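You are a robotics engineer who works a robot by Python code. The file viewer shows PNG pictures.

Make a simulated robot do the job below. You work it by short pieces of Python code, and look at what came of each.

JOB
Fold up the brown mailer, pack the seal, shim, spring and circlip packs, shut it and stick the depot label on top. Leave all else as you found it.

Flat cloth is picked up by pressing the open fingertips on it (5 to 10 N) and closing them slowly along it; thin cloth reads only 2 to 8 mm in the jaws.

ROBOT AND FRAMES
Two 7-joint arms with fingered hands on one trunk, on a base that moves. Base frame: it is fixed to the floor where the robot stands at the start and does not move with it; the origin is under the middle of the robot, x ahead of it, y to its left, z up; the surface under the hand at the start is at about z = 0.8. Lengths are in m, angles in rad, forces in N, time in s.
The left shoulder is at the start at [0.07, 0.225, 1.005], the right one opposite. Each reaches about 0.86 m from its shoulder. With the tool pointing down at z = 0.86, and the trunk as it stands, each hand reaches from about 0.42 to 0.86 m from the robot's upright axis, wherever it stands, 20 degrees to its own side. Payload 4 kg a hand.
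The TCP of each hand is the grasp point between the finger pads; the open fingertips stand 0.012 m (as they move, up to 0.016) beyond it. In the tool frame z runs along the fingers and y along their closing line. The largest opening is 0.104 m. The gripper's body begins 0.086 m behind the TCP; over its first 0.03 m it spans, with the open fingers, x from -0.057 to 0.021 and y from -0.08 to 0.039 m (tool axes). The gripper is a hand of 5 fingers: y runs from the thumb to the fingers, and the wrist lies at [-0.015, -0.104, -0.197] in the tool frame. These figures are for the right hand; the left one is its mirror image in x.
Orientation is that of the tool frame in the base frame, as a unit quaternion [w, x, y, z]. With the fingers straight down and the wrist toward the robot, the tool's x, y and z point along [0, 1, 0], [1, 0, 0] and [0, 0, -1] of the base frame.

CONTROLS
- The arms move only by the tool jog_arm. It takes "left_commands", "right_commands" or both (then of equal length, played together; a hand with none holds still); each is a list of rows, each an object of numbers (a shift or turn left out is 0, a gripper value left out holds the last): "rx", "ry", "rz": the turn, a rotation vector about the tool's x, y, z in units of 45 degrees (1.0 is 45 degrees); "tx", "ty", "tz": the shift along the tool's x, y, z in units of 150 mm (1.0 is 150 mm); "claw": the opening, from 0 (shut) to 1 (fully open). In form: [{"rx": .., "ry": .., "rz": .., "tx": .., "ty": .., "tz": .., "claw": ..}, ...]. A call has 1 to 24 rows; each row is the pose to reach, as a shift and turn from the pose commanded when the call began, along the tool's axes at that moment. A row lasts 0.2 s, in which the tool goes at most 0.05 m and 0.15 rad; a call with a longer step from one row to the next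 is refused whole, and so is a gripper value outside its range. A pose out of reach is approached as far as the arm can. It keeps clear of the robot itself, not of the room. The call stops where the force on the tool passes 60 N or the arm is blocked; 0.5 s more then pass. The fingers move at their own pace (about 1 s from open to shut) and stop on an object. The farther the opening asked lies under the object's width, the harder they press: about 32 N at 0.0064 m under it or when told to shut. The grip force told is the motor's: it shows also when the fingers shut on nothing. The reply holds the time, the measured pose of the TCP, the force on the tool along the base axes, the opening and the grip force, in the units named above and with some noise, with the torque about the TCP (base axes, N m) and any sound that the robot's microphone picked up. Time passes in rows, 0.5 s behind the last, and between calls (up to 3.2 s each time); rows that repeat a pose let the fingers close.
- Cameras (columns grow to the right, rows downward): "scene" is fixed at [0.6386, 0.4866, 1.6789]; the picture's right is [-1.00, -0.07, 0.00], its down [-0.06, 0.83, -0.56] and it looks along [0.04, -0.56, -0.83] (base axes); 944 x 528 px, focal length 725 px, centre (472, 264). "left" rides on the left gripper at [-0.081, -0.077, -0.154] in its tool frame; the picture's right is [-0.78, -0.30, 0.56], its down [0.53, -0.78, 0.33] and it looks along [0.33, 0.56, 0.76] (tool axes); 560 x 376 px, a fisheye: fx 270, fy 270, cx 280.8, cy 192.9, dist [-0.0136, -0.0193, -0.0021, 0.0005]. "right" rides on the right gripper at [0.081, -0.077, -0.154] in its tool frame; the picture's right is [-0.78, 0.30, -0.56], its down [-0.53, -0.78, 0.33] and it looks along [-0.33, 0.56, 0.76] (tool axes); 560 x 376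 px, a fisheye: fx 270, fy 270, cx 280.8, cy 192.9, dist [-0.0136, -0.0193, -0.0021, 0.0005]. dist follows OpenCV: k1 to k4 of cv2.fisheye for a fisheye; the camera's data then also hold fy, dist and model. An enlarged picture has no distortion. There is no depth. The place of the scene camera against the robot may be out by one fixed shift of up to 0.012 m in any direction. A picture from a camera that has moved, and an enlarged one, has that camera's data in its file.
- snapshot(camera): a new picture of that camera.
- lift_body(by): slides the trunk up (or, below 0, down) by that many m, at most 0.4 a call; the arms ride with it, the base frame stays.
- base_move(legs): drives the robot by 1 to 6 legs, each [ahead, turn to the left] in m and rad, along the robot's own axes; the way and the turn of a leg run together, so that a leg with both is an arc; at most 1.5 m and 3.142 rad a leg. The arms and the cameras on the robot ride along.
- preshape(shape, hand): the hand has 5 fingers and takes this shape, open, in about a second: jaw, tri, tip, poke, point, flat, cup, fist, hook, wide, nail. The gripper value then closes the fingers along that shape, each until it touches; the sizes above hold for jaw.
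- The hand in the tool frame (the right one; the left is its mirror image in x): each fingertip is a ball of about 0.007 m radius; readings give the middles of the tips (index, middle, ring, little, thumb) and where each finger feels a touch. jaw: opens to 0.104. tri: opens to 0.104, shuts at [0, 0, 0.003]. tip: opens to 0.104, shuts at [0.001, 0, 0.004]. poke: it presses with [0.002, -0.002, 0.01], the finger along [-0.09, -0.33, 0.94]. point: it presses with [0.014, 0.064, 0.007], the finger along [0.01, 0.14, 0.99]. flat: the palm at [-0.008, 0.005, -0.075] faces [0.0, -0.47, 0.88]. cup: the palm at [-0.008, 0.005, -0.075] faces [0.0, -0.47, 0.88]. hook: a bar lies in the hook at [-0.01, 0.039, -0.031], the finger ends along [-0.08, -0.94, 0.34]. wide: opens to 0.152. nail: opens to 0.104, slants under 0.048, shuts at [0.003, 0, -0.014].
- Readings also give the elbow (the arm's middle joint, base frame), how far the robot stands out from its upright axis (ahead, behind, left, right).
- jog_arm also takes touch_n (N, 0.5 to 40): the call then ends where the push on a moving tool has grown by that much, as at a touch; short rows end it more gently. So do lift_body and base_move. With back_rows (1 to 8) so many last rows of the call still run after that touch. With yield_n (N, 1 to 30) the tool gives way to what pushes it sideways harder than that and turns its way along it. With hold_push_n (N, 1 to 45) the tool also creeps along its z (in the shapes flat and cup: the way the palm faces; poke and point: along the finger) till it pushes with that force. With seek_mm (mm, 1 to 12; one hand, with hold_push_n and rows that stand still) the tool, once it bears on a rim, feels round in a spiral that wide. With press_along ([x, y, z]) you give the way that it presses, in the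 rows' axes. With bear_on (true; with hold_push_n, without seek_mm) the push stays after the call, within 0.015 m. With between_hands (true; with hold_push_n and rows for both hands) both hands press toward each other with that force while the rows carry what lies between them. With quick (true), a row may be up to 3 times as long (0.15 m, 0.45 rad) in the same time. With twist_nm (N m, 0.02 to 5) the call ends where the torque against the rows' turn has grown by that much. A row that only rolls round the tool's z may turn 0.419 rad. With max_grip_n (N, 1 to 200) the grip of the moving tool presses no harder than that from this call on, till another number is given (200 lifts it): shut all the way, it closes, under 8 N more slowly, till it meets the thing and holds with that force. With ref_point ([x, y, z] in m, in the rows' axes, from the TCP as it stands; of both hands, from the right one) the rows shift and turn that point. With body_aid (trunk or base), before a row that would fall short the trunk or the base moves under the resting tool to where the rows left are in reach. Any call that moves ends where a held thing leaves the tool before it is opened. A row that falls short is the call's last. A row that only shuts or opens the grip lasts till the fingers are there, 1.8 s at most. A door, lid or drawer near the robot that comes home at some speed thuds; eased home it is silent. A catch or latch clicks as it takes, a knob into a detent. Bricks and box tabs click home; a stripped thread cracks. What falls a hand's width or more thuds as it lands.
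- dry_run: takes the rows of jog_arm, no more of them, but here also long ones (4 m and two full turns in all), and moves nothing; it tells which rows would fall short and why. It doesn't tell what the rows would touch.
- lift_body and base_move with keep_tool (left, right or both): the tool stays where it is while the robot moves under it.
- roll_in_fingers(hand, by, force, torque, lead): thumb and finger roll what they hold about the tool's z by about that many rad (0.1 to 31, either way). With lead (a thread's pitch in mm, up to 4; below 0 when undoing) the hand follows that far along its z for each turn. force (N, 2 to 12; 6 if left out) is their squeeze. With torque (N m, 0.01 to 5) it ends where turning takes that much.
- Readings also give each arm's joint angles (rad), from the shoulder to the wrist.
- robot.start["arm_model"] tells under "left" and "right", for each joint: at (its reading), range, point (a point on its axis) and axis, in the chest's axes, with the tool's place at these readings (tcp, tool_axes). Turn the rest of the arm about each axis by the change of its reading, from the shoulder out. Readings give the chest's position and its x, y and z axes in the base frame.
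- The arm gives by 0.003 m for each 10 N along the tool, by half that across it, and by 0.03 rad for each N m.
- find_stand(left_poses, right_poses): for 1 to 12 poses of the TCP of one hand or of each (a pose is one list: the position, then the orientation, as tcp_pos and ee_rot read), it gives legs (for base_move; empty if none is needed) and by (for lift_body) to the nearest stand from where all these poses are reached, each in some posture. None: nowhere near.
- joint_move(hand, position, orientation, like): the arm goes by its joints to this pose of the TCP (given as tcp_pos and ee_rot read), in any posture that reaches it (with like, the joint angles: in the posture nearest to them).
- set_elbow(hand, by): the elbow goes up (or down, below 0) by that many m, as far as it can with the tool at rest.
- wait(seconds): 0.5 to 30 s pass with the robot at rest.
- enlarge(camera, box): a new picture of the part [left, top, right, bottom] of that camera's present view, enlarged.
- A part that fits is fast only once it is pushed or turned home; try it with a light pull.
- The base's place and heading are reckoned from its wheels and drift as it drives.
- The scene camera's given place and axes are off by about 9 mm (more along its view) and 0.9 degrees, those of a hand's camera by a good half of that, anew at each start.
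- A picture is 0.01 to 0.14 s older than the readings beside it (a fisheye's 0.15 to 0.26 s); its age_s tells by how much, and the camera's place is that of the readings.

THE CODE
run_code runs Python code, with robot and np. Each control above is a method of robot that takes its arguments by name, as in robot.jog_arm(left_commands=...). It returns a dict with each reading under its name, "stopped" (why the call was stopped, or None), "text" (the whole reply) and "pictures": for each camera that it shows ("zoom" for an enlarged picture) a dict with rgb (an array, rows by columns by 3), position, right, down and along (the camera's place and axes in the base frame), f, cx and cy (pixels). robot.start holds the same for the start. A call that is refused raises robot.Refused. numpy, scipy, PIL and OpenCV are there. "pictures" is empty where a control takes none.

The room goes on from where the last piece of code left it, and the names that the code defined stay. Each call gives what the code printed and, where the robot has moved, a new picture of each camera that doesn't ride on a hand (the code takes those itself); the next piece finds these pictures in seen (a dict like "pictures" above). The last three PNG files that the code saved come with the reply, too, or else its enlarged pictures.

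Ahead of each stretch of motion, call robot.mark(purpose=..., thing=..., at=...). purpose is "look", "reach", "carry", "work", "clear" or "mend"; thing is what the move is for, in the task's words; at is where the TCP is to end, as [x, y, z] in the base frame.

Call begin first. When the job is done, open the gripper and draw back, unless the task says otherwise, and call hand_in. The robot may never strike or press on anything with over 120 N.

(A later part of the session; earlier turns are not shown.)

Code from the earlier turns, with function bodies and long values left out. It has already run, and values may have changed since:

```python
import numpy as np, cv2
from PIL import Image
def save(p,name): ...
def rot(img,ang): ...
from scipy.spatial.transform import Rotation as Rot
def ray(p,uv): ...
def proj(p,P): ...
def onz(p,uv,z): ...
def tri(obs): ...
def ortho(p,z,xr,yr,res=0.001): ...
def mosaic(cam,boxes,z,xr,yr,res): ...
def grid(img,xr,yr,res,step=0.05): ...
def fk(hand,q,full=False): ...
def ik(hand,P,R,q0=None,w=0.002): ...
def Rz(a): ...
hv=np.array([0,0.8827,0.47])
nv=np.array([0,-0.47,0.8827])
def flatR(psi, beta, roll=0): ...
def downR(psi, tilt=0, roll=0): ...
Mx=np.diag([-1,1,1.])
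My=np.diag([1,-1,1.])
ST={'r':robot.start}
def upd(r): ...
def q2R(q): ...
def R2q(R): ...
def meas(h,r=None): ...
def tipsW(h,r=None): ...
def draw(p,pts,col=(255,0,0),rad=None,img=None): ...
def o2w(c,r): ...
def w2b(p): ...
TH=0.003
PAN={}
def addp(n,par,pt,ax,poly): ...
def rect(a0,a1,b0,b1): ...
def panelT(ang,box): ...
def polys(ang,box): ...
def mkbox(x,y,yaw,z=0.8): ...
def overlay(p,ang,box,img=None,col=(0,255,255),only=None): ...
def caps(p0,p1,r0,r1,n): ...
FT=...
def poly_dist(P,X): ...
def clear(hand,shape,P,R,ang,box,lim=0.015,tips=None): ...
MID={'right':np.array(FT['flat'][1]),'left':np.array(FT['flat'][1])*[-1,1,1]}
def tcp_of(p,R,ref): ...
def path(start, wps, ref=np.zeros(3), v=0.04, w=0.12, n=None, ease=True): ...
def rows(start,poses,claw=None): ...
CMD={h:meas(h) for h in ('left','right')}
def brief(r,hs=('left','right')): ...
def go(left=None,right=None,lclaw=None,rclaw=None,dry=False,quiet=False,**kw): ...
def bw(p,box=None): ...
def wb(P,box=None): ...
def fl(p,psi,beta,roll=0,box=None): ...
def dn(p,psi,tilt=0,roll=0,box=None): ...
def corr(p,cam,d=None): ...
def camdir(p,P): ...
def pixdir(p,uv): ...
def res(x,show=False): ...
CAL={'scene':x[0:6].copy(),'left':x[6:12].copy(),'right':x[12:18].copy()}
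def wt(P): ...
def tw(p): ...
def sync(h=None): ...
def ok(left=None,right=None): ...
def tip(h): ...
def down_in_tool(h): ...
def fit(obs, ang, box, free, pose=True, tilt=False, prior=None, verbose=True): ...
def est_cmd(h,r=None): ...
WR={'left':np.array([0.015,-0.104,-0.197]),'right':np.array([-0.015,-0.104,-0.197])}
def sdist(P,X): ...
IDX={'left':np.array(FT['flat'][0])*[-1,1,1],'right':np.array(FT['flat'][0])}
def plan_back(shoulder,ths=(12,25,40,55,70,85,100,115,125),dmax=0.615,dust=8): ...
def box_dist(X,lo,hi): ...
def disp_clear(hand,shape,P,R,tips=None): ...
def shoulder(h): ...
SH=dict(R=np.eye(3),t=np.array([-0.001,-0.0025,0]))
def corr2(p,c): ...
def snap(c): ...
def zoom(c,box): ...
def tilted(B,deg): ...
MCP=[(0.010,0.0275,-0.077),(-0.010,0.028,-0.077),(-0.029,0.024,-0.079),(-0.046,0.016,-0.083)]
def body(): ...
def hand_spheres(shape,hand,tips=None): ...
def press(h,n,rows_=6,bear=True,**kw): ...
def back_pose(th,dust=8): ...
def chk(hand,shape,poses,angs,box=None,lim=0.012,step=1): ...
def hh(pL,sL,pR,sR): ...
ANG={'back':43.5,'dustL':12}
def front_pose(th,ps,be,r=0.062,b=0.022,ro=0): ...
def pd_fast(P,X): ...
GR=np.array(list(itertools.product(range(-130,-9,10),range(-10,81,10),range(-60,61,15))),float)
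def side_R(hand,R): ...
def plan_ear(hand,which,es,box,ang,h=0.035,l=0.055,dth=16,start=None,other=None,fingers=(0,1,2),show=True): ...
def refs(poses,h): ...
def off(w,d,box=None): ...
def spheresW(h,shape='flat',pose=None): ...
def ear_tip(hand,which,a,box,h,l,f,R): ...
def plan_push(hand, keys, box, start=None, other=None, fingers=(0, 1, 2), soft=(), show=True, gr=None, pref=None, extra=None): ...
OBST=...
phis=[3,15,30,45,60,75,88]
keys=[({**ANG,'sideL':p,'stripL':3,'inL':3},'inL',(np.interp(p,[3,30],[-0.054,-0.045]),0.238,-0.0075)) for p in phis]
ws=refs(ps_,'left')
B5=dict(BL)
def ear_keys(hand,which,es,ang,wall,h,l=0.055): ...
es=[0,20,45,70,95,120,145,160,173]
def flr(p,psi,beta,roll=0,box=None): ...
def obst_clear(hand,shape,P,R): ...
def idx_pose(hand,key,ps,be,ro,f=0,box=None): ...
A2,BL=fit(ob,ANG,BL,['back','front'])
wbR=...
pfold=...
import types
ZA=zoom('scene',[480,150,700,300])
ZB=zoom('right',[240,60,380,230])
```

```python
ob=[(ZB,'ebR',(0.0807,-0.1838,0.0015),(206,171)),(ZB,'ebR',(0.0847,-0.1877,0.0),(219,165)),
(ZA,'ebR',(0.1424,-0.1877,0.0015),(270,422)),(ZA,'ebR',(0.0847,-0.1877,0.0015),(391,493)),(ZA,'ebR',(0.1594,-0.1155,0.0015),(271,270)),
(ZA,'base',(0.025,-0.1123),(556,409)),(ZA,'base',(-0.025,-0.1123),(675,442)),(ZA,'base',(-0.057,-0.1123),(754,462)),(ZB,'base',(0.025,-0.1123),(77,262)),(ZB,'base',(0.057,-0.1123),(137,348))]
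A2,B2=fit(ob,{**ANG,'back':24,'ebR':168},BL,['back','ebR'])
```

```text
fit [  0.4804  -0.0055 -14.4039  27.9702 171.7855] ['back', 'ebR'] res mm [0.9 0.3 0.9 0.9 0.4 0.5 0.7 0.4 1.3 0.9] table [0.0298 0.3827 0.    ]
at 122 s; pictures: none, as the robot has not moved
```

```python
BL=B2; ANG['back']=30; ANG['ebR']=92
oth=spheresW('left')
kf=ear_keys('right','front',es,ANG,[56,66,68,67,65,62,58,55,52],0.033)
pfR=plan_push('right',kf,BL,other=oth)
wfR=refs(pfR,'right')
print('old wbR',[wb(w[0],BL).round(3) for w in wbR])
print(shoulder('right'),wb(shoulder('right'),BL))
print(GR.min(0),GR.max(0))
```

```text
0 [-50.  10. -45.] middle clr 9 mid [-0.104 -0.17   0.024] wd 0.35
1 [-60.  20. -45.] middle clr 9 mid [-0.082 -0.17   0.036] wd 0.35
2 [-70.  20. -45.] middle clr 9 mid [-0.06  -0.161  0.045] wd 0.40
3 [-80.  20. -45.] middle clr 9 mid [-0.046 -0.143  0.051] wd 0.44
4 [-90.  20. -45.] middle clr 9 mid [-0.041 -0.119  0.055] wd 0.48
5 [-100.   20.  -60.] middle clr 9 mid [-0.047 -0.096  0.055] wd 0.52
6 [-100.   20.  -60.] middle clr 9 mid [-0.063 -0.076  0.05 ] wd 0.51
7 [-100.   20.  -60.] middle clr 9 mid [-0.075 -0.067  0.044] wd 0.51
8 [-100.   30.  -60.] middle clr 7 mid [-0.086 -0.062  0.037] wd 0.48
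old wbR [array([ 0.15 , -0.163,  0.021]), array([ 0.13 , -0.163,  0.042]), array([ 0.11 , -0.156,  0.058]), array([ 0.099, -0.141,  0.073]), array([ 0.094, -0.118,  0.081]), array([ 0.101, -0.092,  0.081]), array([ 0.112, -0.07 ,  0.069]), array([ 0.12 , -0.061,  0.058]), array([ 0.128, -0.056,  0.047])]
[-0.0159 -0.2344  1.1956] [-0.4237 -0.3452  0.3963]
[-130.  -10.  -60.] [-10.  80.  60.]
at 122 s; pictures: none, as the robot has not moved
```

```python
def ang_of(R,hand,box=None):
    box=box or BL; Hm=np.stack([hv,np.cross(-nv,hv),-nv],1); Rr=box['R'].T@R
    if hand=='right': Rr=My@Rr@Mx
    return Rot.from_matrix(Rr@Hm).as_euler('ZYX',degrees=True).round(0)
print([ang_of(w[1],'right') for w in wbR])
w=[off(wbR[6],[-0.003,0,0.004]),off(wbR[5],[-0.006,-0.005,0.008]),off(wbR[4],[-0.015,-0.015,0.015]),
   flr([0.02,-0.19,0.095],-55,15,-10),flr([-0.07,-0.232,0.07],-55,12,-30),flr([-0.125,-0.225,0.035],-52,10,-42),flr([-0.125,-0.188,0.02],-50,10,-45)]
ptr=path(CMD['right'],w+[wfR[0]],MID['right'],v=0.04,w=0.13)
print(len(ptr))
chk('right','flat',ptr,{**ANG,'back':38},lim=0.018)
for i in range(0,len(ptr),2): print(i,hh(meas('left'),'flat',ptr[i],'flat'),obst_clear('right','flat',*ptr[i])[2:4],round(np.linalg.norm(ptr[i][0]+ptr[i][1]@WR['right']-shoulder('right')),3))
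pfold=path(ptr[-1],wfR[1:],MID['right'],v=0.018,w=0.12)
print(len(pfold),ok(right=ptr),ok(right=ptr+pfold))
```

```text
[array([-82.,  11.,  -0.]), array([-80.,   9.,   0.]), array([-72.,   7.,   3.]), array([-62.,   6.,  14.]), array([-56.,   6.,  26.]), array([-56.,   7.,  34.]), array([-58.,   8.,  36.]), array([-58.,  10.,  36.]), array([-58.,  11.,  36.])]
18
   0 {'back': 'middle 2', 'lid': 'ring 6', 'ebR': 'ring -11', 'efR': 'cam 10'}
   1 {'ebR': 'index -10', 'efR': 'cam 13'}
   2 {'ebR': 'middle -6'}
   3 {'ebR': 'index -6'}
   16 {'efR': 'middle 7'}
   17 {'efR': 'middle 0', 'sideR': 'ring 13'}
0 ring-index 105 ['wrist 168', 'wrist 161'] 0.466
2 ring-index 126 ['wrist 163', 'wrist 147'] 0.429
4 middle-index 177 ['wrist 146', 'wrist 111'] 0.397
6 middle-index 197 ['wrist 148', 'wrist 111'] 0.382
8 middle-index 214 ['wrist 150', 'wrist 113'] 0.372
10 middle-middle 243 ['palm 133', 'wrist 92'] 0.356
12 index-middle 276 ['palm 90', 'palm 82'] 0.342
14 index-middle 268 ['wrist 61', 'wrist 119'] 0.344
16 index-middle 226 ['wrist 65', 'wrist 115'] 0.347
16 True True
at 122 s; pictures: scene
```

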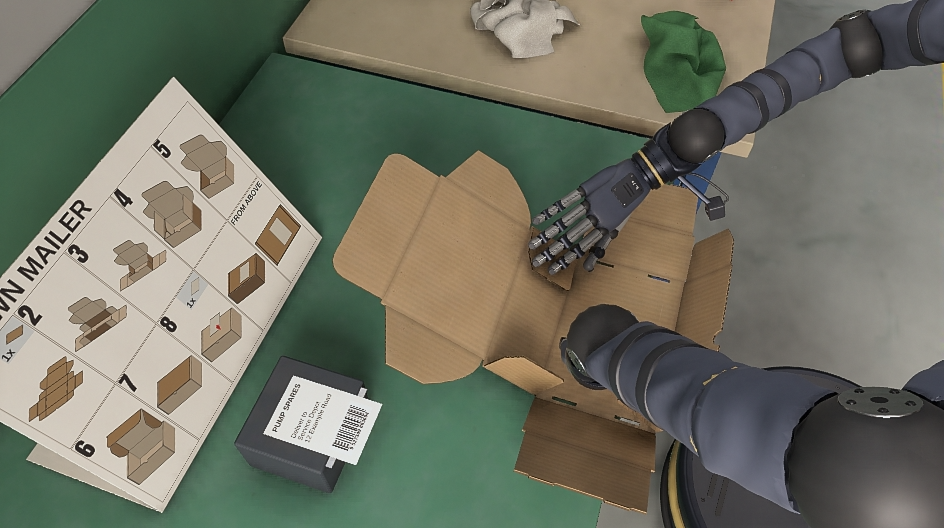

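```python
robot.mark(purpose='reach',thing='right front ear of the mailer',at=ptr[-1][0].round(3).tolist())
r=go(right=ptr)
ZA=zoom('scene',[520,170,780,330]); 
Image.fromarray(overlay(ZA,ANG,BL,only=['base','back','ebR','front','efR'])).save('a.png')
save(snap('right'),'b.png')
```

```text
t 127.0 stopped: None
  right tcp [ 0.2337 -0.1535  0.7991] F [0.0, 0.0, -0.4] T [0.03, -0.02, 0.01] w 0.0959 gf 0.1 err [-0.8 -1.  -0.4] rot [0.3 0.1 0.1] q [ 0.44  1.09 -1.39  2.11  1.78 -0.15 -0.28]
  > left_still pressing with: 17
  > left_touch: [-, [0.0098, 0.1097, -0.0159], -, -, -]
  > right joints allow a turn about the tool's z of: [0.0, 0.0]
at 127 s; pictures: scene, a.png, b.png
```

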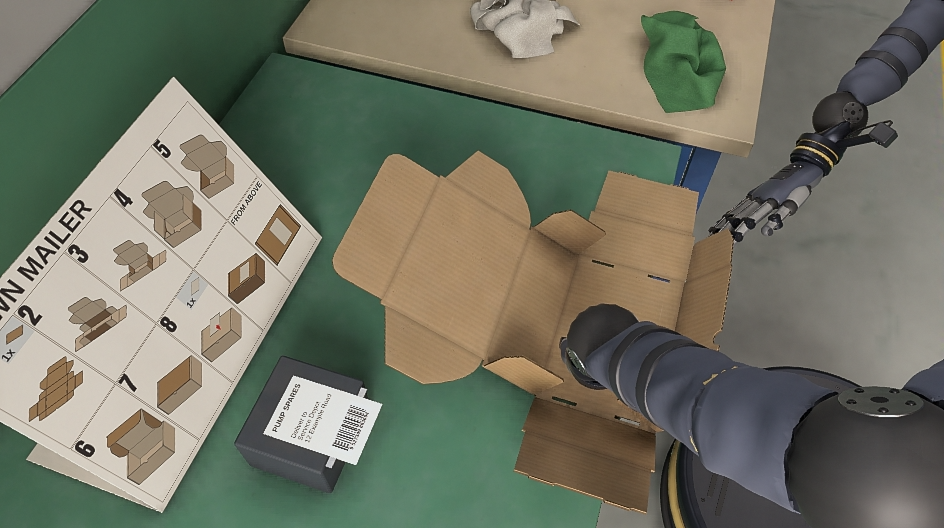

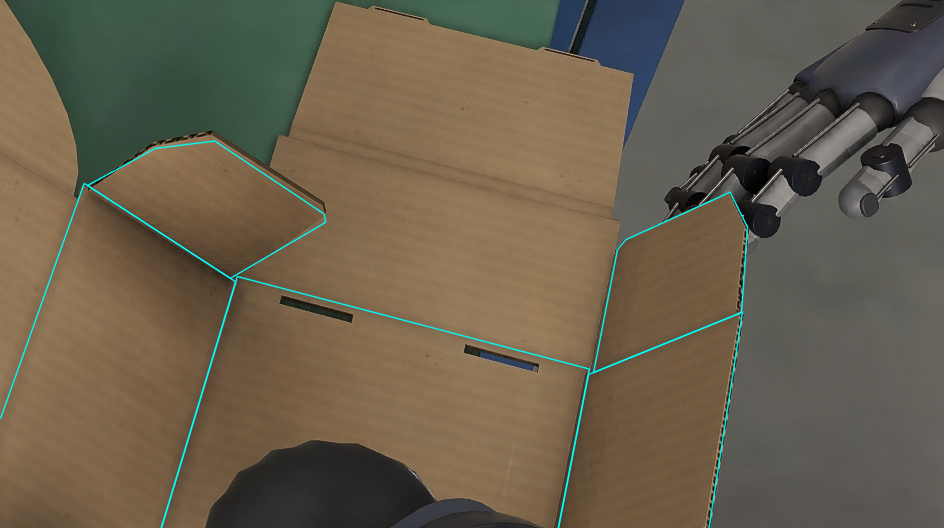

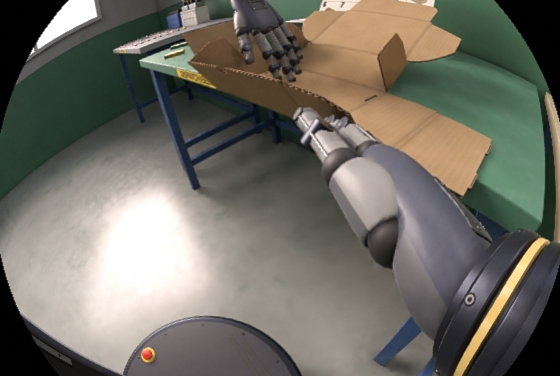

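```python
ANG['ebR']=87
wl=off(wfR[-1],[-0.005,0,-0.004])
pfold=path(CMD['right'],wfR[1:]+[wl],MID['right'],v=0.02,w=0.12)
for i in range(0,len(pfold),3): print(i,hh(meas('left'),'flat',pfold[i],'flat'),obst_clear('right','flat',*pfold[i])[2:4])
robot.mark(purpose='work',thing='right front ear of the mailer',at=pfold[-1][0].round(3).tolist())
if ok(right=pfold): r=go(right=pfold)
ZA=zoom('scene',[600,190,780,330]); save(ZA,'a.png')
Image.fromarray(overlay(ZA,{**ANG,'efR':170,'front':50},BL,only=['base','front','efR'])).save('c.png')
save(snap('left'),'b.png')
```

```text
0 index-middle 220 ['wrist 68', 'wrist 108']
3 index-middle 209 ['wrist 106', 'wrist 79']
6 index-middle 173 ['wrist 127', 'wrist 86']
9 index-middle 140 ['wrist 141', 'wrist 110']
12 index-middle 118 ['wrist 157', 'wrist 138']
15 index-middle 122 ['wrist 188', 'wrist 169']
t 130.6 stopped: None
  right tcp [ 0.3117 -0.1233  0.8534] F [0.9, -0.3, 2.0] T [0.17, -0.17, -0.1] w 0.0959 gf 0.1 err [ 3.3 -1.8  0. ] rot [ 0.5 -0.2 -0.4] q [ 1.05  0.5  -1.5   1.58  2.01 -1.2  -0.17]
  > left_still pressing with: 17
  > left_touch: [-, [0.0098, 0.1094, -0.0163], -, -, -]
  > right_touch: [-, [-0.0104, 0.1079, -0.0146], -, -, -]
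  > right joints allow a turn about the tool's z of: [3.142, -1.396]
at 131 s; pictures: scene, a.png, c.png, b.png
```

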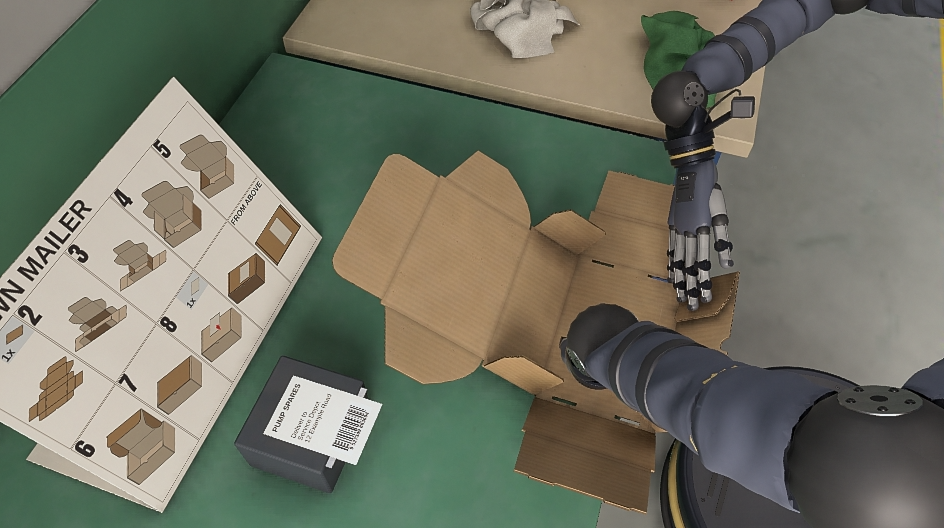

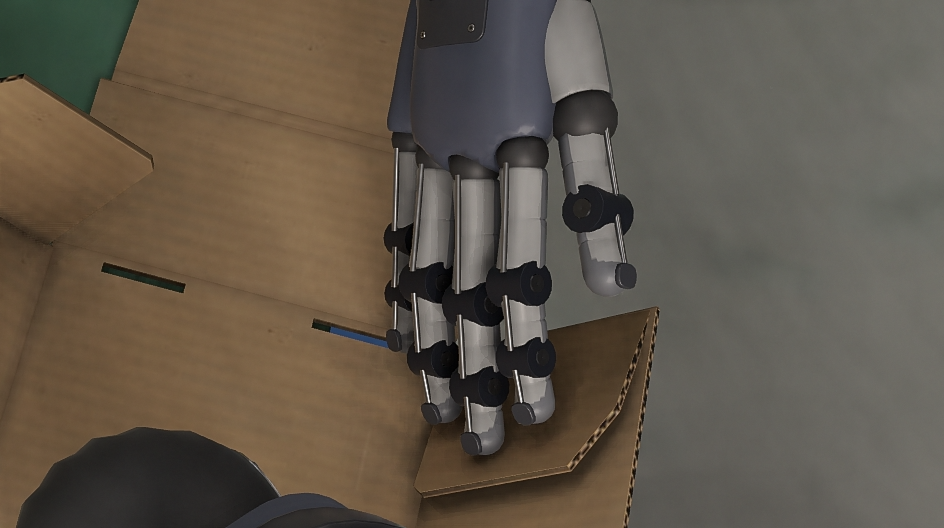

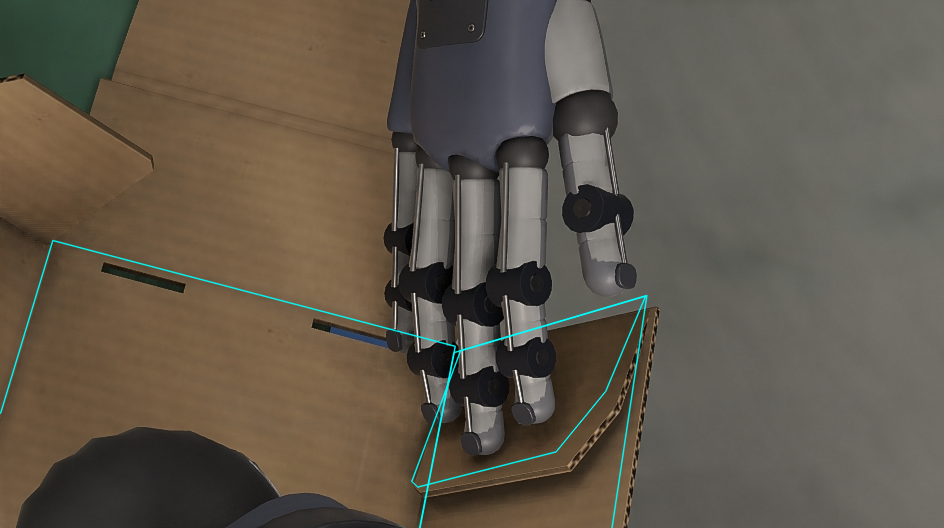

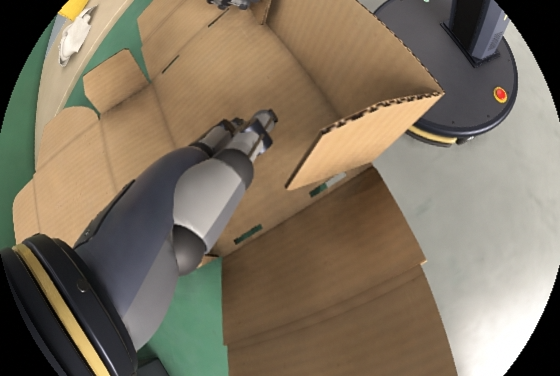

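```python
ob=[(ZA,'efR',(-0.1424,-0.1877,0.0015),(570,470)),(ZA,'efR',(-0.0847,-0.1877,0.0015),(422,495)),(ZA,'efR',(-0.1594,-0.1155,0.0015),(655,309)),(ZA,'efR',(-0.1554,-0.1623,0.0015),(618,412))]
A2,B2=fit(ob,{**ANG,'front':42,'efR':168},BL,['front','efR'],pose=False)
print([ang_of(w[1],'right') for w in wfR])
print('pf/ws', [(wb(w[0],B5).round(3),ang_of(w[1],'left',B5)) for w in ws] if isinstance(ws,list) else ws)
print(phis)
print([ (k[0]['sideL'],k[1],k[2]) for k in keys][:20])
# table edge in box coords
print(wb(tw([0,0.0,0]),BL),wb(tw([0,0.2,0]),BL))
```

```text
fit [ 44.3475 173.3117] ['front', 'efR'] res mm [1.5 1.9 0.6 2.3] table [0.0298 0.3827 0.    ]
[array([-50.,  10., -45.]), array([-60.,  20., -45.]), array([-70.,  20., -45.]), array([-80.,  20., -45.]), array([-90.,  20., -45.]), array([-100.,   20.,  -60.]), array([-100.,   20.,  -60.]), array([-100.,   20.,  -60.]), array([-100.,   30.,  -60.])]
pf/ws [(array([-0.063,  0.113,  0.002]), array([-40., -10.,   0.])), (array([-0.059,  0.111,  0.027]), array([-50., -10.,  15.])), (array([-0.054,  0.1  ,  0.057]), array([-60., -10.,  15.])), (array([-0.054,  0.082,  0.083]), array([-70., -10.,  15.])), (array([-0.054,  0.058,  0.103]), array([-80., -10.,  15.])), (array([-0.054,  0.03 ,  0.116]), array([-80., -10.,  15.])), (array([-0.054,  0.003,  0.121]), array([-80., -10.,  15.]))]
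[3, 15, 30, 45, 60, 75, 88]
[(3, 'inL', (np.float64(-0.054), 0.238, -0.0075)), (15, 'inL', (np.float64(-0.05), 0.238, -0.0075)), (30, 'inL', (np.float64(-0.045), 0.238, -0.0075)), (45, 'inL', (np.float64(-0.045), 0.238, -0.0075)), (60, 'inL', (np.float64(-0.045), 0.238, -0.0075)), (75, 'inL', (np.float64(-0.045), 0.238, -0.0075)), (88, 'inL', (np.float64(-0.045), 0.238, -0.0075))]
[-0.0274 -0.3829  0.    ] [-0.0287 -0.1829  0.    ]
at 131 s; pictures: none, as the robot has not moved
```

```python
ANG['efR']=90; ANG['front']=52
keysR=[({**ANG,'sideR':p},'inR',(a_,-0.236,-0.0075)) for p,a_ in zip([3,15,30,45,60,75,90],[-0.054,-0.05,-0.045,-0.045,-0.045,-0.045,-0.045])]
psR=plan_push('right',keysR,BL,other=oth)
wsR=refs(psR,'right')
for p in psR: print(obst_clear('right','flat',*p)[2:4])
```

```text
0 [-20. -10.   0.] middle clr 5 mid [-0.054 -0.236 -0.001] wd 0.40
1 [-40. -10.  15.] middle clr 6 mid [-0.05  -0.234  0.023] wd 0.40
2 [-50. -10.  15.] middle clr 9 mid [-0.045 -0.225  0.052] wd 0.39
3 [-60. -10.  15.] middle clr 9 mid [-0.045 -0.208  0.078] wd 0.40
4 [-70. -10.  15.] middle clr 9 mid [-0.045 -0.185  0.099] wd 0.41
5 [-80. -10.  15.] middle clr 10 mid [-0.045 -0.158  0.113] wd 0.43
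6 [-80. -10.  15.] middle clr 10 mid [-0.045 -0.128  0.119] wd 0.42
['wrist 82', 'little 141']
['wrist 20', 'palm 104']
['wrist 14', 'wrist 77']
['wrist 36', 'wrist 49']
['wrist 57', 'wrist 28']
['wrist 72', 'wrist 18']
['wrist 80', 'wrist 38']
at 131 s; pictures: none, as the robot has not moved
```

```python
oris=[(-22,-10,0),(-28,-10,5),(-36,-10,10),(-46,-8,12),(-58,-2,12),(-68,6,12),(-74,12,12)]
wsR=[idx_pose('right',k,*o,f=1) for k,o in zip(keysR,oris)]
for k,w_ in zip(keysR,wsR):
    P,R=tcp_of(*w_,MID['right']); print(k[0]['sideR'],clear('right','flat',P,R,k[0],BL,0.012),obst_clear('right','flat',P,R)[2:4])
w=[off(wfR[6],[0.003,0,0.003]),off(wfR[5],[0.008,-0.005,0.008]),off(wfR[4],[0.012,-0.02,0.014]),off(wfR[3],[0.005,-0.04,0.02]),
   flr([-0.10,-0.225,0.05],-50,10,-20),flr([-0.125,-0.24,0.0],-30,-3,-5),flr([-0.115,-0.24,-0.026],-22,-10,0),flr([-0.075,-0.237,-0.024],-22,-10,0),flr([-0.056,-0.236,-0.018],-22,-10,0)]
ptr=path(CMD['right'],w,MID['right'],v=0.04,w=0.13); print(len(ptr))
chk('right','flat',ptr,ANG,lim=0.018)
for i in range(0,len(ptr),2): print(i,obst_clear('right','flat',*ptr[i])[2:4],round(np.linalg.norm(ptr[i][0]+ptr[i][1]@WR['right']-shoulder('right')),3))
pup=path(ptr[-1],wsR,MID['right'],v=0.028,w=0.12)
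print(len(pup),ok(right=ptr),ok(right=ptr+pup))
```

```text
3 {'sideR': 'index 12', 'stripR': 'index 7', 'inR': 'middle -2', 'z': 'wrist -45'} ['wrist 75', 'little 138']
15 {'stripR': 'index 7', 'inR': 'middle -1', 'z': 'wrist -20'} ['wrist 57', 'palm 129']
30 {'stripR': 'index 8', 'inR': 'index 0', 'z': 'wrist 9'} ['wrist 49', 'palm 118']
45 {'stripR': 'index 10', 'inR': 'index -0'} ['wrist 57', 'wrist 101']
60 {'inR': 'middle 0'} ['wrist 94', 'wrist 87']
75 {'inR': 'middle 0'} ['wrist 141', 'wrist 108']
90 {'inR': 'middle 0'} ['wrist 179', 'wrist 142']
21
   0 {'base': 'little 8', 'front': 'middle 4', 'efR': 'index -11', 'sideR': 'little 13'}
   1 {'base': 'little 12', 'front': 'middle 15', 'efR': 'ring -11', 'sideR': 'little 16'}
   2 {'base': 'little 18', 'efR': 'middle -12'}
   3 {'efR': 'ring -8'}
   4 {'efR': 'middle -5'}
   5 {'efR': 'middle 14'}
   18 {'inR': 'middle 17'}
   19 {'inR': 'middle 10'}
   20 {'stripR': 'index 16', 'inR': 'middle 8'}
0 ['wrist 185', 'wrist 166'] 0.481
2 ['wrist 155', 'wrist 134'] 0.51
4 ['wrist 146', 'wrist 109'] 0.507
6 ['wrist 130', 'wrist 89'] 0.458
8 ['palm 116', 'wrist 75'] 0.387
10 ['palm 95', 'wrist 91'] 0.334
12 ['palm 74', 'palm 121'] 0.314
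14 ['palm 72', 'little 143'] 0.337
16 ['palm 89', 'little 153'] 0.398
18 ['palm 84', 'little 144'] 0.42
20 ['wrist 76', 'little 140'] 0.419
12 True True
at 131 s; pictures: scene
```

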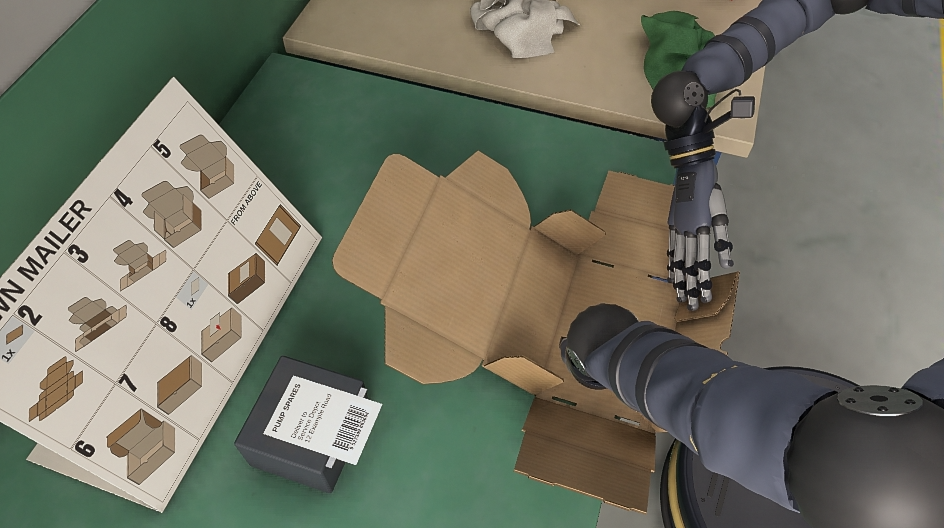

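```python
robot.mark(purpose='reach',thing='right side wall of the mailer',at=ptr[-1][0].round(3).tolist())
r=go(right=ptr)
ZA=zoom('scene',[540,140,800,330]); 
Image.fromarray(overlay(ZA,ANG,BL,only=['base','ebR','front','efR','inR'])).save('a.png')
save(snap('right'),'b.png')
```

```text
t 135.5 stopped: None
  right tcp [ 0.2985 -0.219   0.7029] F [0.0, -0.5, 0.1] T [-0.02, 0.02, 0.03] w 0.0959 gf 0.2 err [ 2.  -0.   0.6] rot [ 0.3 -0.2 -0. ] q [-0.53  0.36 -0.37  1.84 -0.16  0.09  0.26]
  > left_still pressing with: 17
  > left_touch: [-, [0.0105, 0.11, -0.0177], -, -, -]
  > right joints allow a turn about the tool's z of: [0.524, -1.92]
at 135 s; pictures: scene, a.png, b.png
```

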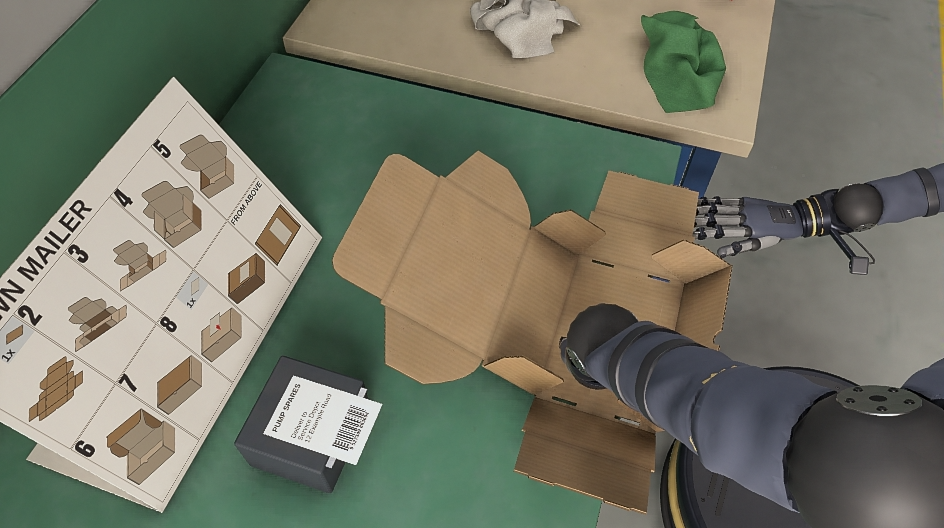

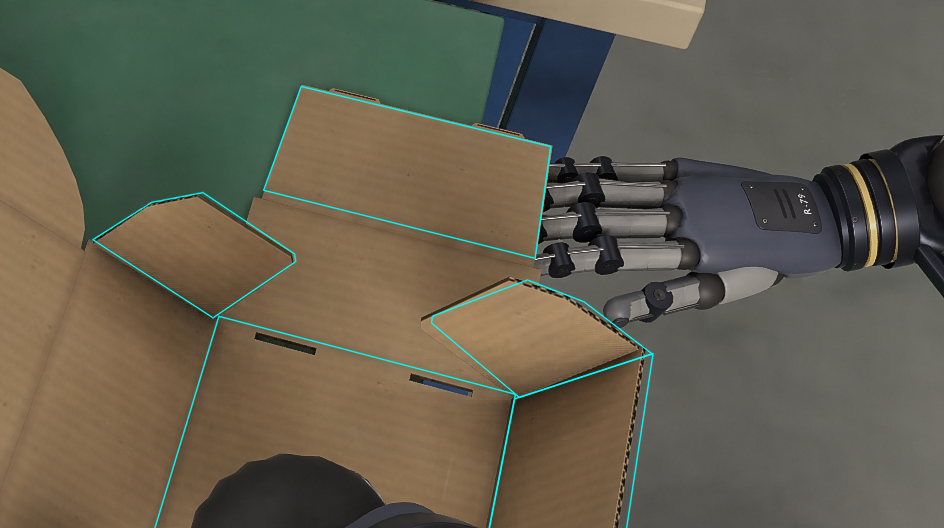

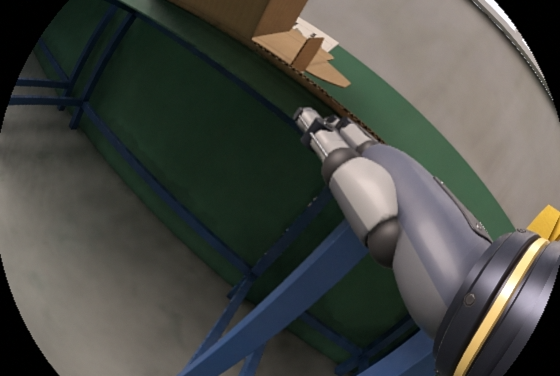

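```python
robot.mark(purpose='work',thing='right side wall of the mailer',at=pup[-1][0].round(3).tolist())
r=go(right=pup)
ZA=zoom('scene',[500,140,780,340]); 
Image.fromarray(overlay(ZA,{**ANG,'sideR':90,'front':56},BL,only=['base','ebR','front','efR','inR','sideR'])).save('a.png')
save(snap('right'),'b.png');save(snap('left'),'c.png')
```

```text
t 138.4 stopped: None
  right tcp [ 0.3608 -0.2024  0.8694] F [-1.0, -0.8, 0.9] T [0.04, 0.0, -0.01] w 0.0003 gf 0.0 err [ 0.8 -1.1 -1.2] rot [ 0.4 -0.  -0.2] q [ 1.55  0.89 -2.15  2.13  1.01 -0.15 -0.02]
  > left_still pressing with: 17
  > left_touch: [-, [0.0113, 0.1081, -0.0154], -, -, -]
  > right_touch: [-, [-0.0065, 0.1155, -0.0204], -, -, -]
  > right joints allow a turn about the tool's z of: [2.443, 0.0]
at 138 s; pictures: scene, a.png, b.png, c.png
```

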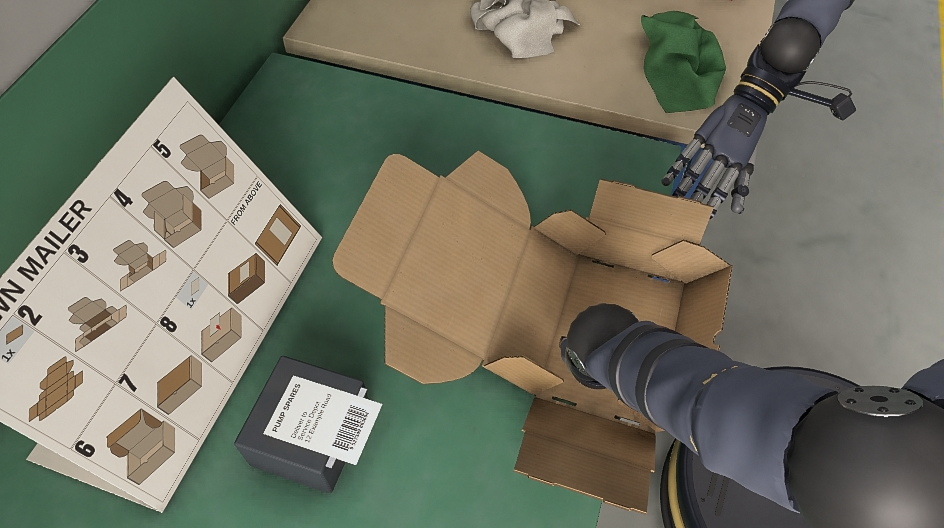

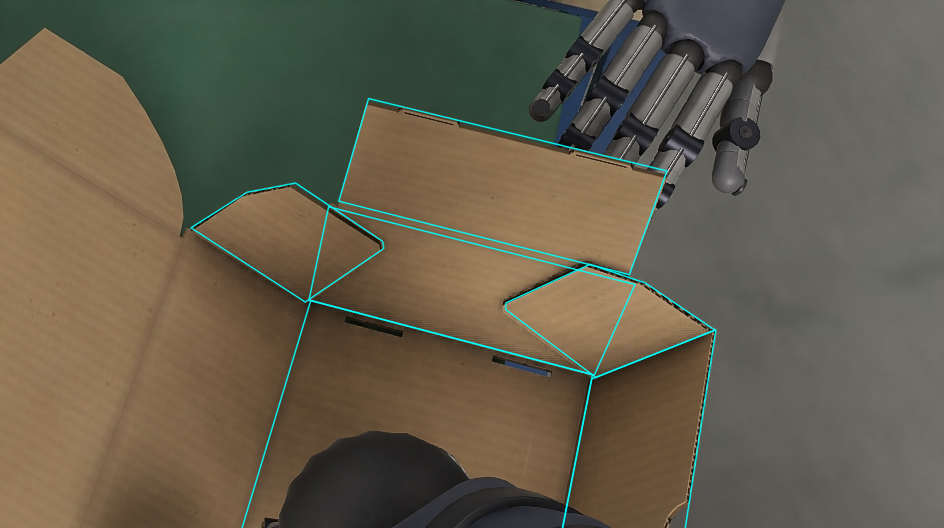

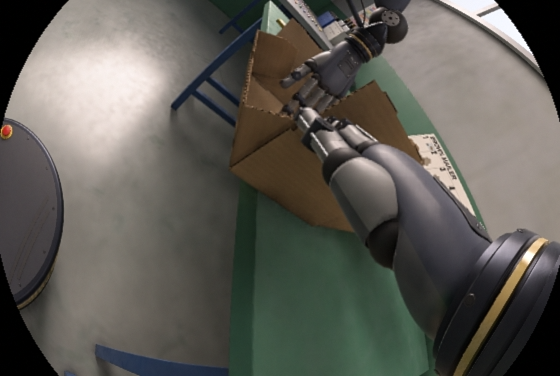

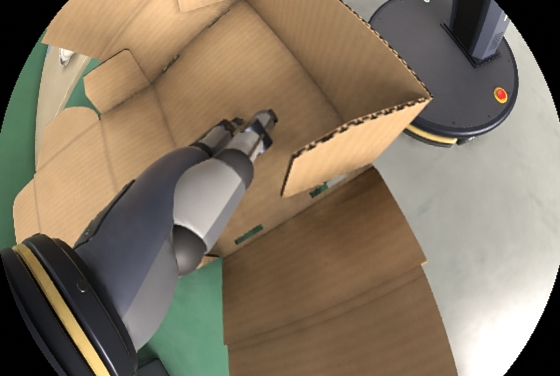

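```python
print(ST['r']['right_fingertips'], ST['r']['left_fingertips'], ST['r']['left_elbow'], wt(shoulder('left')),wt(shoulder('right')))
print(hv,nv)
ZC=zoom('scene',[320,130,620,400]); Image.fromarray(overlay(ZC,{**ANG,'sideR':88,'front':56,'back':28},BL,only=['back','lid','tuck','dustR','dustL','ebL'])).save('a.png')
save(ZC,'b.png'); print(ZC['rgb'].shape)
pn=tw([0.088,0.335,0]); BN=mkbox(pn[0],pn[1],BL['yaw'],BL['C'][2]); print(BN['C'],wb(BN['C'],BL))
```

```text
[[0.0119, 0.0964, -0.0237], [-0.01, 0.1068, -0.0193], [-0.0333, 0.0977, -0.0245], [-0.0548, 0.076, -0.0358], [0.0397, 0.0569, -0.0473]] [[-0.0127, 0.0957, -0.0248], [0.011, 0.1063, -0.019], [0.0331, 0.096, -0.0243], [0.0545, 0.0747, -0.0355], [-0.0412, 0.0565, -0.0464]] [0.4328, 0.3343, 1.268] [-0.344   0.4861  0.3973] [-0.396   0.0391  0.3969]
[0.     0.8827 0.47  ] [ 0.     -0.47    0.8827]
(528, 944, 3)
[ 0.5253 -0.0659  0.7993] [ 0.0585 -0.0474  0.    ]
at 138 s; pictures: a.png, b.png
```

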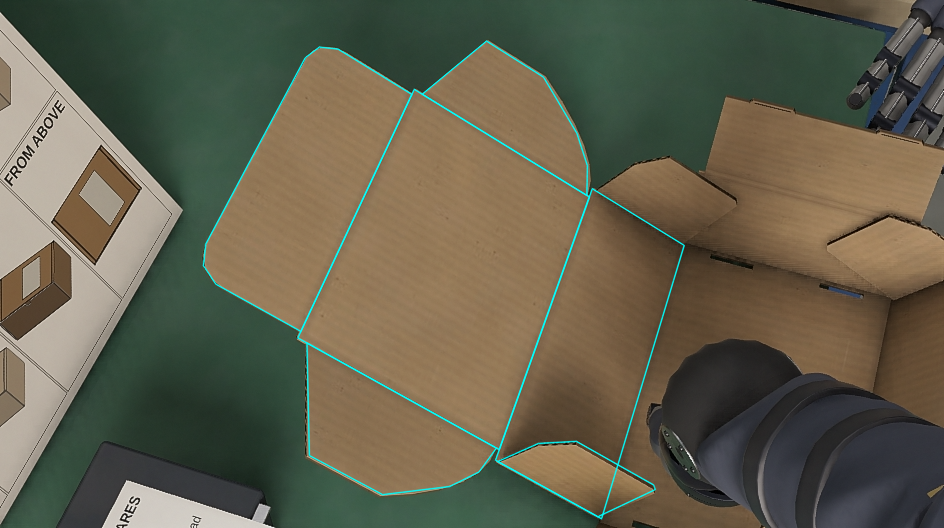

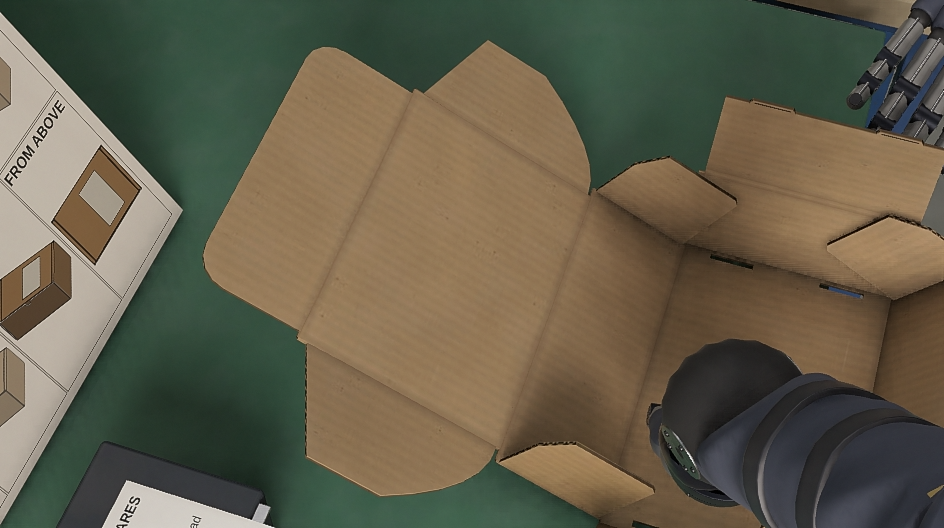

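```python
FN=['index','middle','ring','little']
def fine_finger(hand,f):
    T=np.array(FT['flat'][f]); m=np.array(MCP[f]); d=T-m; nn=np.array([0,d[2],-d[1]]); nn/=np.linalg.norm(nn); mid=m+d*0.56+nn*0.005
    c=np.array(caps(T,mid,0.007,0.0105,30)+caps(mid,m,0.0105,0.010,20))
    if hand=='left': c[:,0]*=-1
    return c
def across(hand,which,ang,f,s,l0,ps,be,ro,pre=0.001,box=None):
    # finger f lies across the top edge of an ear, touching s from its tip, l0 from the wall; returns TCP pose
    box=box or BL; k='L' if hand=='left' else 'R'; sg=1 if hand=='left' else -1; ear=('ef' if which=='front' else 'eb')+k; sa=-1 if which=='front' else 1
    Rp,t=panelT(ang,box)[ear]; Q=polys(ang,box)[ear]; R=box['R']@side_R(hand,flatR(ps,be,ro)); c=fine_finger(hand,f)
    ax=c[np.argmin(np.abs(np.linalg.norm(c[:,:3]-c[0,:3],axis=1)-s)),:3]; lo,hi=0.07,0.11
    for _ in range(20):
        h=(lo+hi)/2; P=Rp@np.array([sa*(0.0777+h),sg*(0.1155+l0),0.0015])+t-R@ax
        d=(pd_fast(Q,c[:,:3]@R.T+P)-c[:,3]).min()
        if d>-pre: hi=h
        else: lo=h
    return P,R
AN={**ANG,'sideR':42,'back':28,'front':56}
print('LEFT')
for th,ro,ps in zip([28,40,55,70,80,87],[-38,-30,-20,-10,-4,0],[-85,-88,-92,-97,-100,-102]):
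    fr=np.interp(th,[28,70],[56,91]); a_={**AN,'back':th,'front':fr}; P,R=across('left','back',a_,3,0.026,0.047,ps,17,ro,box=BN)
    print(th,clear('left','flat',P,R,a_,BN,0.015),'wd %.3f'%np.linalg.norm(P+R@WR['left']-shoulder('left')),obst_clear('left','flat',P,R)[:2],[wb(P+R@(np.array(FT['flat'][i])*[-1,1,1]),BN).round(3).tolist() for i in (0,3,4)])
print('RIGHT')
for fr,ro in zip([56,65,75,85,91],[25,24,22,20,18]):
    th=np.interp(fr,[56,91],[28,70]); a_={**AN,'back':th,'front':fr}; P,R=across('right','front',a_,0,0.032,0.042,-85,20,ro,box=BN)
    print(fr,clear('right','flat',P,R,a_,BN,0.015),'wd %.3f'%np.linalg.norm(P+R@WR['right']-shoulder('right')),obst_clear('right','flat',P,R)[2:4],[wb(P+R@(np.array(FT['flat'][i])),BN).round(3).tolist() for i in (0,3,4)])
```

```text
LEFT
28 {'ebL': 'little -2'} wd 0.602 ['palm 98', 'wrist 75'] [[0.081, 0.056, 0.1], [0.131, 0.094, 0.068], [0.058, 0.091, 0.132]]
40 {'ebL': 'little -2'} wd 0.584 ['palm 115', 'palm 91'] [[0.056, 0.061, 0.102], [0.113, 0.094, 0.078], [0.032, 0.098, 0.131]]
55 {'ebL': 'little -2'} wd 0.562 ['palm 136', 'palm 109'] [[0.024, 0.069, 0.098], [0.088, 0.094, 0.084], [0.001, 0.108, 0.124]]
70 {'ebL': 'little -3'} wd 0.546 ['palm 152', 'wrist 122'] [[-0.006, 0.078, 0.087], [0.062, 0.094, 0.084], [-0.028, 0.121, 0.108]]
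80 {'ebL': 'little -3', 'efL': 'index 7', 'inL': 'palm 13'} wd 0.538 ['wrist 159', 'wrist 128'] [[-0.024, 0.084, 0.077], [0.045, 0.094, 0.081], [-0.044, 0.128, 0.095]]
87 {'ebL': 'little -3', 'efL': 'index -4', 'inL': 'palm 5'} wd 0.534 ['wrist 162', 'wrist 131'] [[-0.036, 0.087, 0.068], [0.034, 0.094, 0.076], [-0.055, 0.133, 0.085]]
RIGHT
56 {'efR': 'index -2'} wd 0.411 ['cam 159', 'cam 135'] [[-0.087, -0.091, 0.079], [-0.028, -0.107, 0.115], [-0.118, -0.133, 0.087]]
65 {'front': 'thumb 14', 'efR': 'index -2'} wd 0.426 ['cam 161', 'cam 133'] [[-0.072, -0.091, 0.081], [-0.013, -0.108, 0.115], [-0.102, -0.133, 0.088]]
75 {'front': 'thumb 13', 'efR': 'index -2', 'inR': 'thumb 10'} wd 0.444 ['cam 163', 'cam 133'] [[-0.055, -0.091, 0.079], [0.005, -0.108, 0.112], [-0.086, -0.132, 0.087]]
85 {'front': 'thumb 13', 'efR': 'index -2', 'inR': 'thumb 7'} wd 0.463 ['cam 162', 'cam 131'] [[-0.039, -0.091, 0.074], [0.022, -0.109, 0.105], [-0.07, -0.132, 0.084]]
91 {'front': 'thumb 13', 'ebR': 'little 6', 'efR': 'index -2', 'inR': 'thumb 4'} wd 0.475 ['cam 161', 'cam 131'] [[-0.03, -0.091, 0.07], [0.032, -0.11, 0.099], [-0.061, -0.132, 0.08]]
at 138 s; pictures: none, as the robot has not moved
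```

```python
P,R=across('right','front',AN,0,0.032,0.042,-85,23,28,box=BN); wait_=off((P+R@MID['right'],R),[-0.012,0,0.045])
w=[off(wsR[5],[-0.003,0,0]),off(wsR[4],[-0.01,0,0]),off(wsR[3],[-0.035,-0.002,0.003]),flr([-0.112,-0.205,0.095],-52,3,16),flr([-0.10,-0.175,0.135],-66,14,22),wait_]
ptr=path(CMD['right'],w,MID['right'],v=0.035,w=0.12); print(len(ptr))
chk('right','flat',ptr,{**AN},box=BL,lim=0.02)
for i in range(0,len(ptr),2): print(i,obst_clear('right','flat',*ptr[i])[2:4],round(np.linalg.norm(ptr[i][0]+ptr[i][1]@WR['right']-shoulder('right')),3),hh(meas('left'),'flat',ptr[i],'flat'))
print(ok(right=ptr))
```

```text
17
   2 {'inR': 'ring 11'}
   3 {'inR': 'ring -4'}
   4 {'inR': 'ring -11'}
   5 {'stripR': 'index 18', 'inR': 'middle -5'}
   6 {'inR': 'middle 1'}
   7 {'inR': 'ring 12'}
   9 {'inR': 'little 18'}
0 ['wrist 174', 'wrist 138'] 0.344 index-middle 183
2 ['wrist 137', 'wrist 106'] 0.338 index-middle 209
4 ['wrist 90', 'wrist 96'] 0.337 index-middle 232
6 ['wrist 72', 'palm 126'] 0.331 index-index 255
8 ['wrist 120', 'palm 149'] 0.274 index-middle 264
10 ['wrist 169', 'wrist 165'] 0.252 index-middle 252
12 ['thumb 196', 'wrist 168'] 0.281 index-middle 227
14 ['cam 203', 'wrist 181'] 0.348 index-middle 192
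16 ['cam 207', 'cam 177'] 0.378 index-middle 180
True
at 138 s; pictures: scene
```

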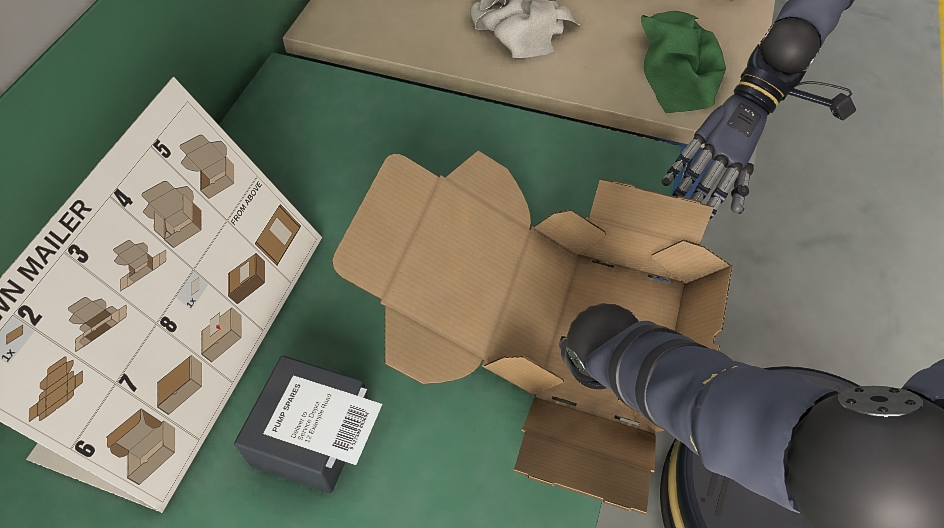

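```python
w=[off(wsR[5],[-0.003,0,0]),off(wsR[4],[-0.01,0,0]),flr([-0.08,-0.205,0.083],-60,-2,14),flr([-0.13,-0.20,0.10],-70,2,18),flr([-0.115,-0.175,0.142],-78,9,24),wait_]
ptr=path(CMD['right'],w,MID['right'],v=0.035,w=0.12); print(len(ptr))
chk('right','flat',ptr,{**AN},box=BL,lim=0.02)
for i in range(0,len(ptr),2): print(i,obst_clear('right','flat',*ptr[i])[2:4],round(np.linalg.norm(ptr[i][0]+ptr[i][1]@WR['right']-shoulder('right')),3))
print(ok(right=ptr))
```

```text
14
   1 {'inR': 'palm 20'}
   2 {'inR': 'ring 7'}
   3 {'inR': 'ring -6'}
   4 {'stripR': 'index 19', 'inR': 'ring -11'}
   5 {'inR': 'ring -2'}
   6 {'inR': 'little 19'}
0 ['wrist 173', 'wrist 137'] 0.343
2 ['wrist 132', 'wrist 103'] 0.337
4 ['wrist 86', 'wrist 89'] 0.341
6 ['wrist 93', 'wrist 110'] 0.32
8 ['wrist 161', 'wrist 139'] 0.292
10 ['cam 187', 'wrist 160'] 0.315
12 ['cam 205', 'cam 177'] 0.369
True
at 138 s; pictures: scene
```

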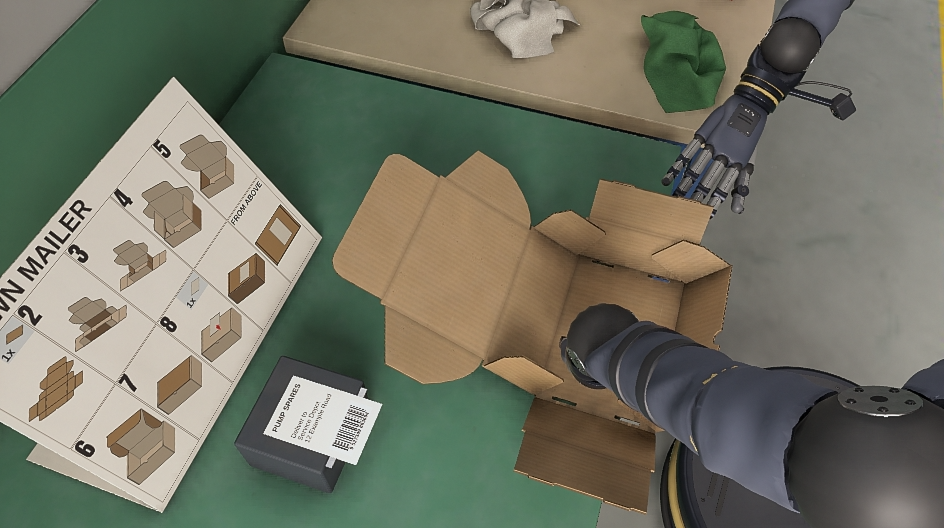

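```python
robot.mark(purpose='reach',thing='right front ear of the mailer',at=ptr[-1][0].round(3).tolist())
r=go(right=ptr)
CMD['left']=(est_cmd('left')[0],CMD['left'][1])
d=BN['C']-BL['C']; pdr=path(CMD['left'],[(CMD['left'][0]+d,CMD['left'][1])],v=0.012); print(len(pdr),ok(left=pdr))
print(wb(tipsW('left'),BL).round(3))
save(snap('right'),'b.png')
```

```text
t 142.0 stopped: None
  right tcp [ 0.419  -0.2275  0.902 ] F [0.1, -1.3, 0.8] T [0.02, -0.02, 0.02] w 0.0003 gf 0.1 err [ 2.3 -1.8 -2. ] rot [ 0.2  0.1 -0.1] q [ 2.01  0.55 -2.54  2.    0.47  0.08  0.5 ]
  > left_still pressing with: 17
  > left_touch: [-, [0.0105, 0.1084, -0.0159], -, -, -]
  > right joints allow a turn about the tool's z of: [2.443, 0.0]
DRY: left hand would fall short: row 6, 7, 8, 9 (row 6: joint 1, 2 at its end (1 is at the shoulder); short by 0.011 m and 0.0 rad; another posture of the arm reaches the last pose; with body_aid the robot looks for a place from which the rows are in reach)
9 False
[[-0.005  0.038  0.017]
 [ 0.019  0.03   0.008]
 [ 0.041  0.038  0.017]
 [ 0.062  0.054  0.036]
 [-0.034  0.065  0.052]]
at 142 s; pictures: scene, b.png
```

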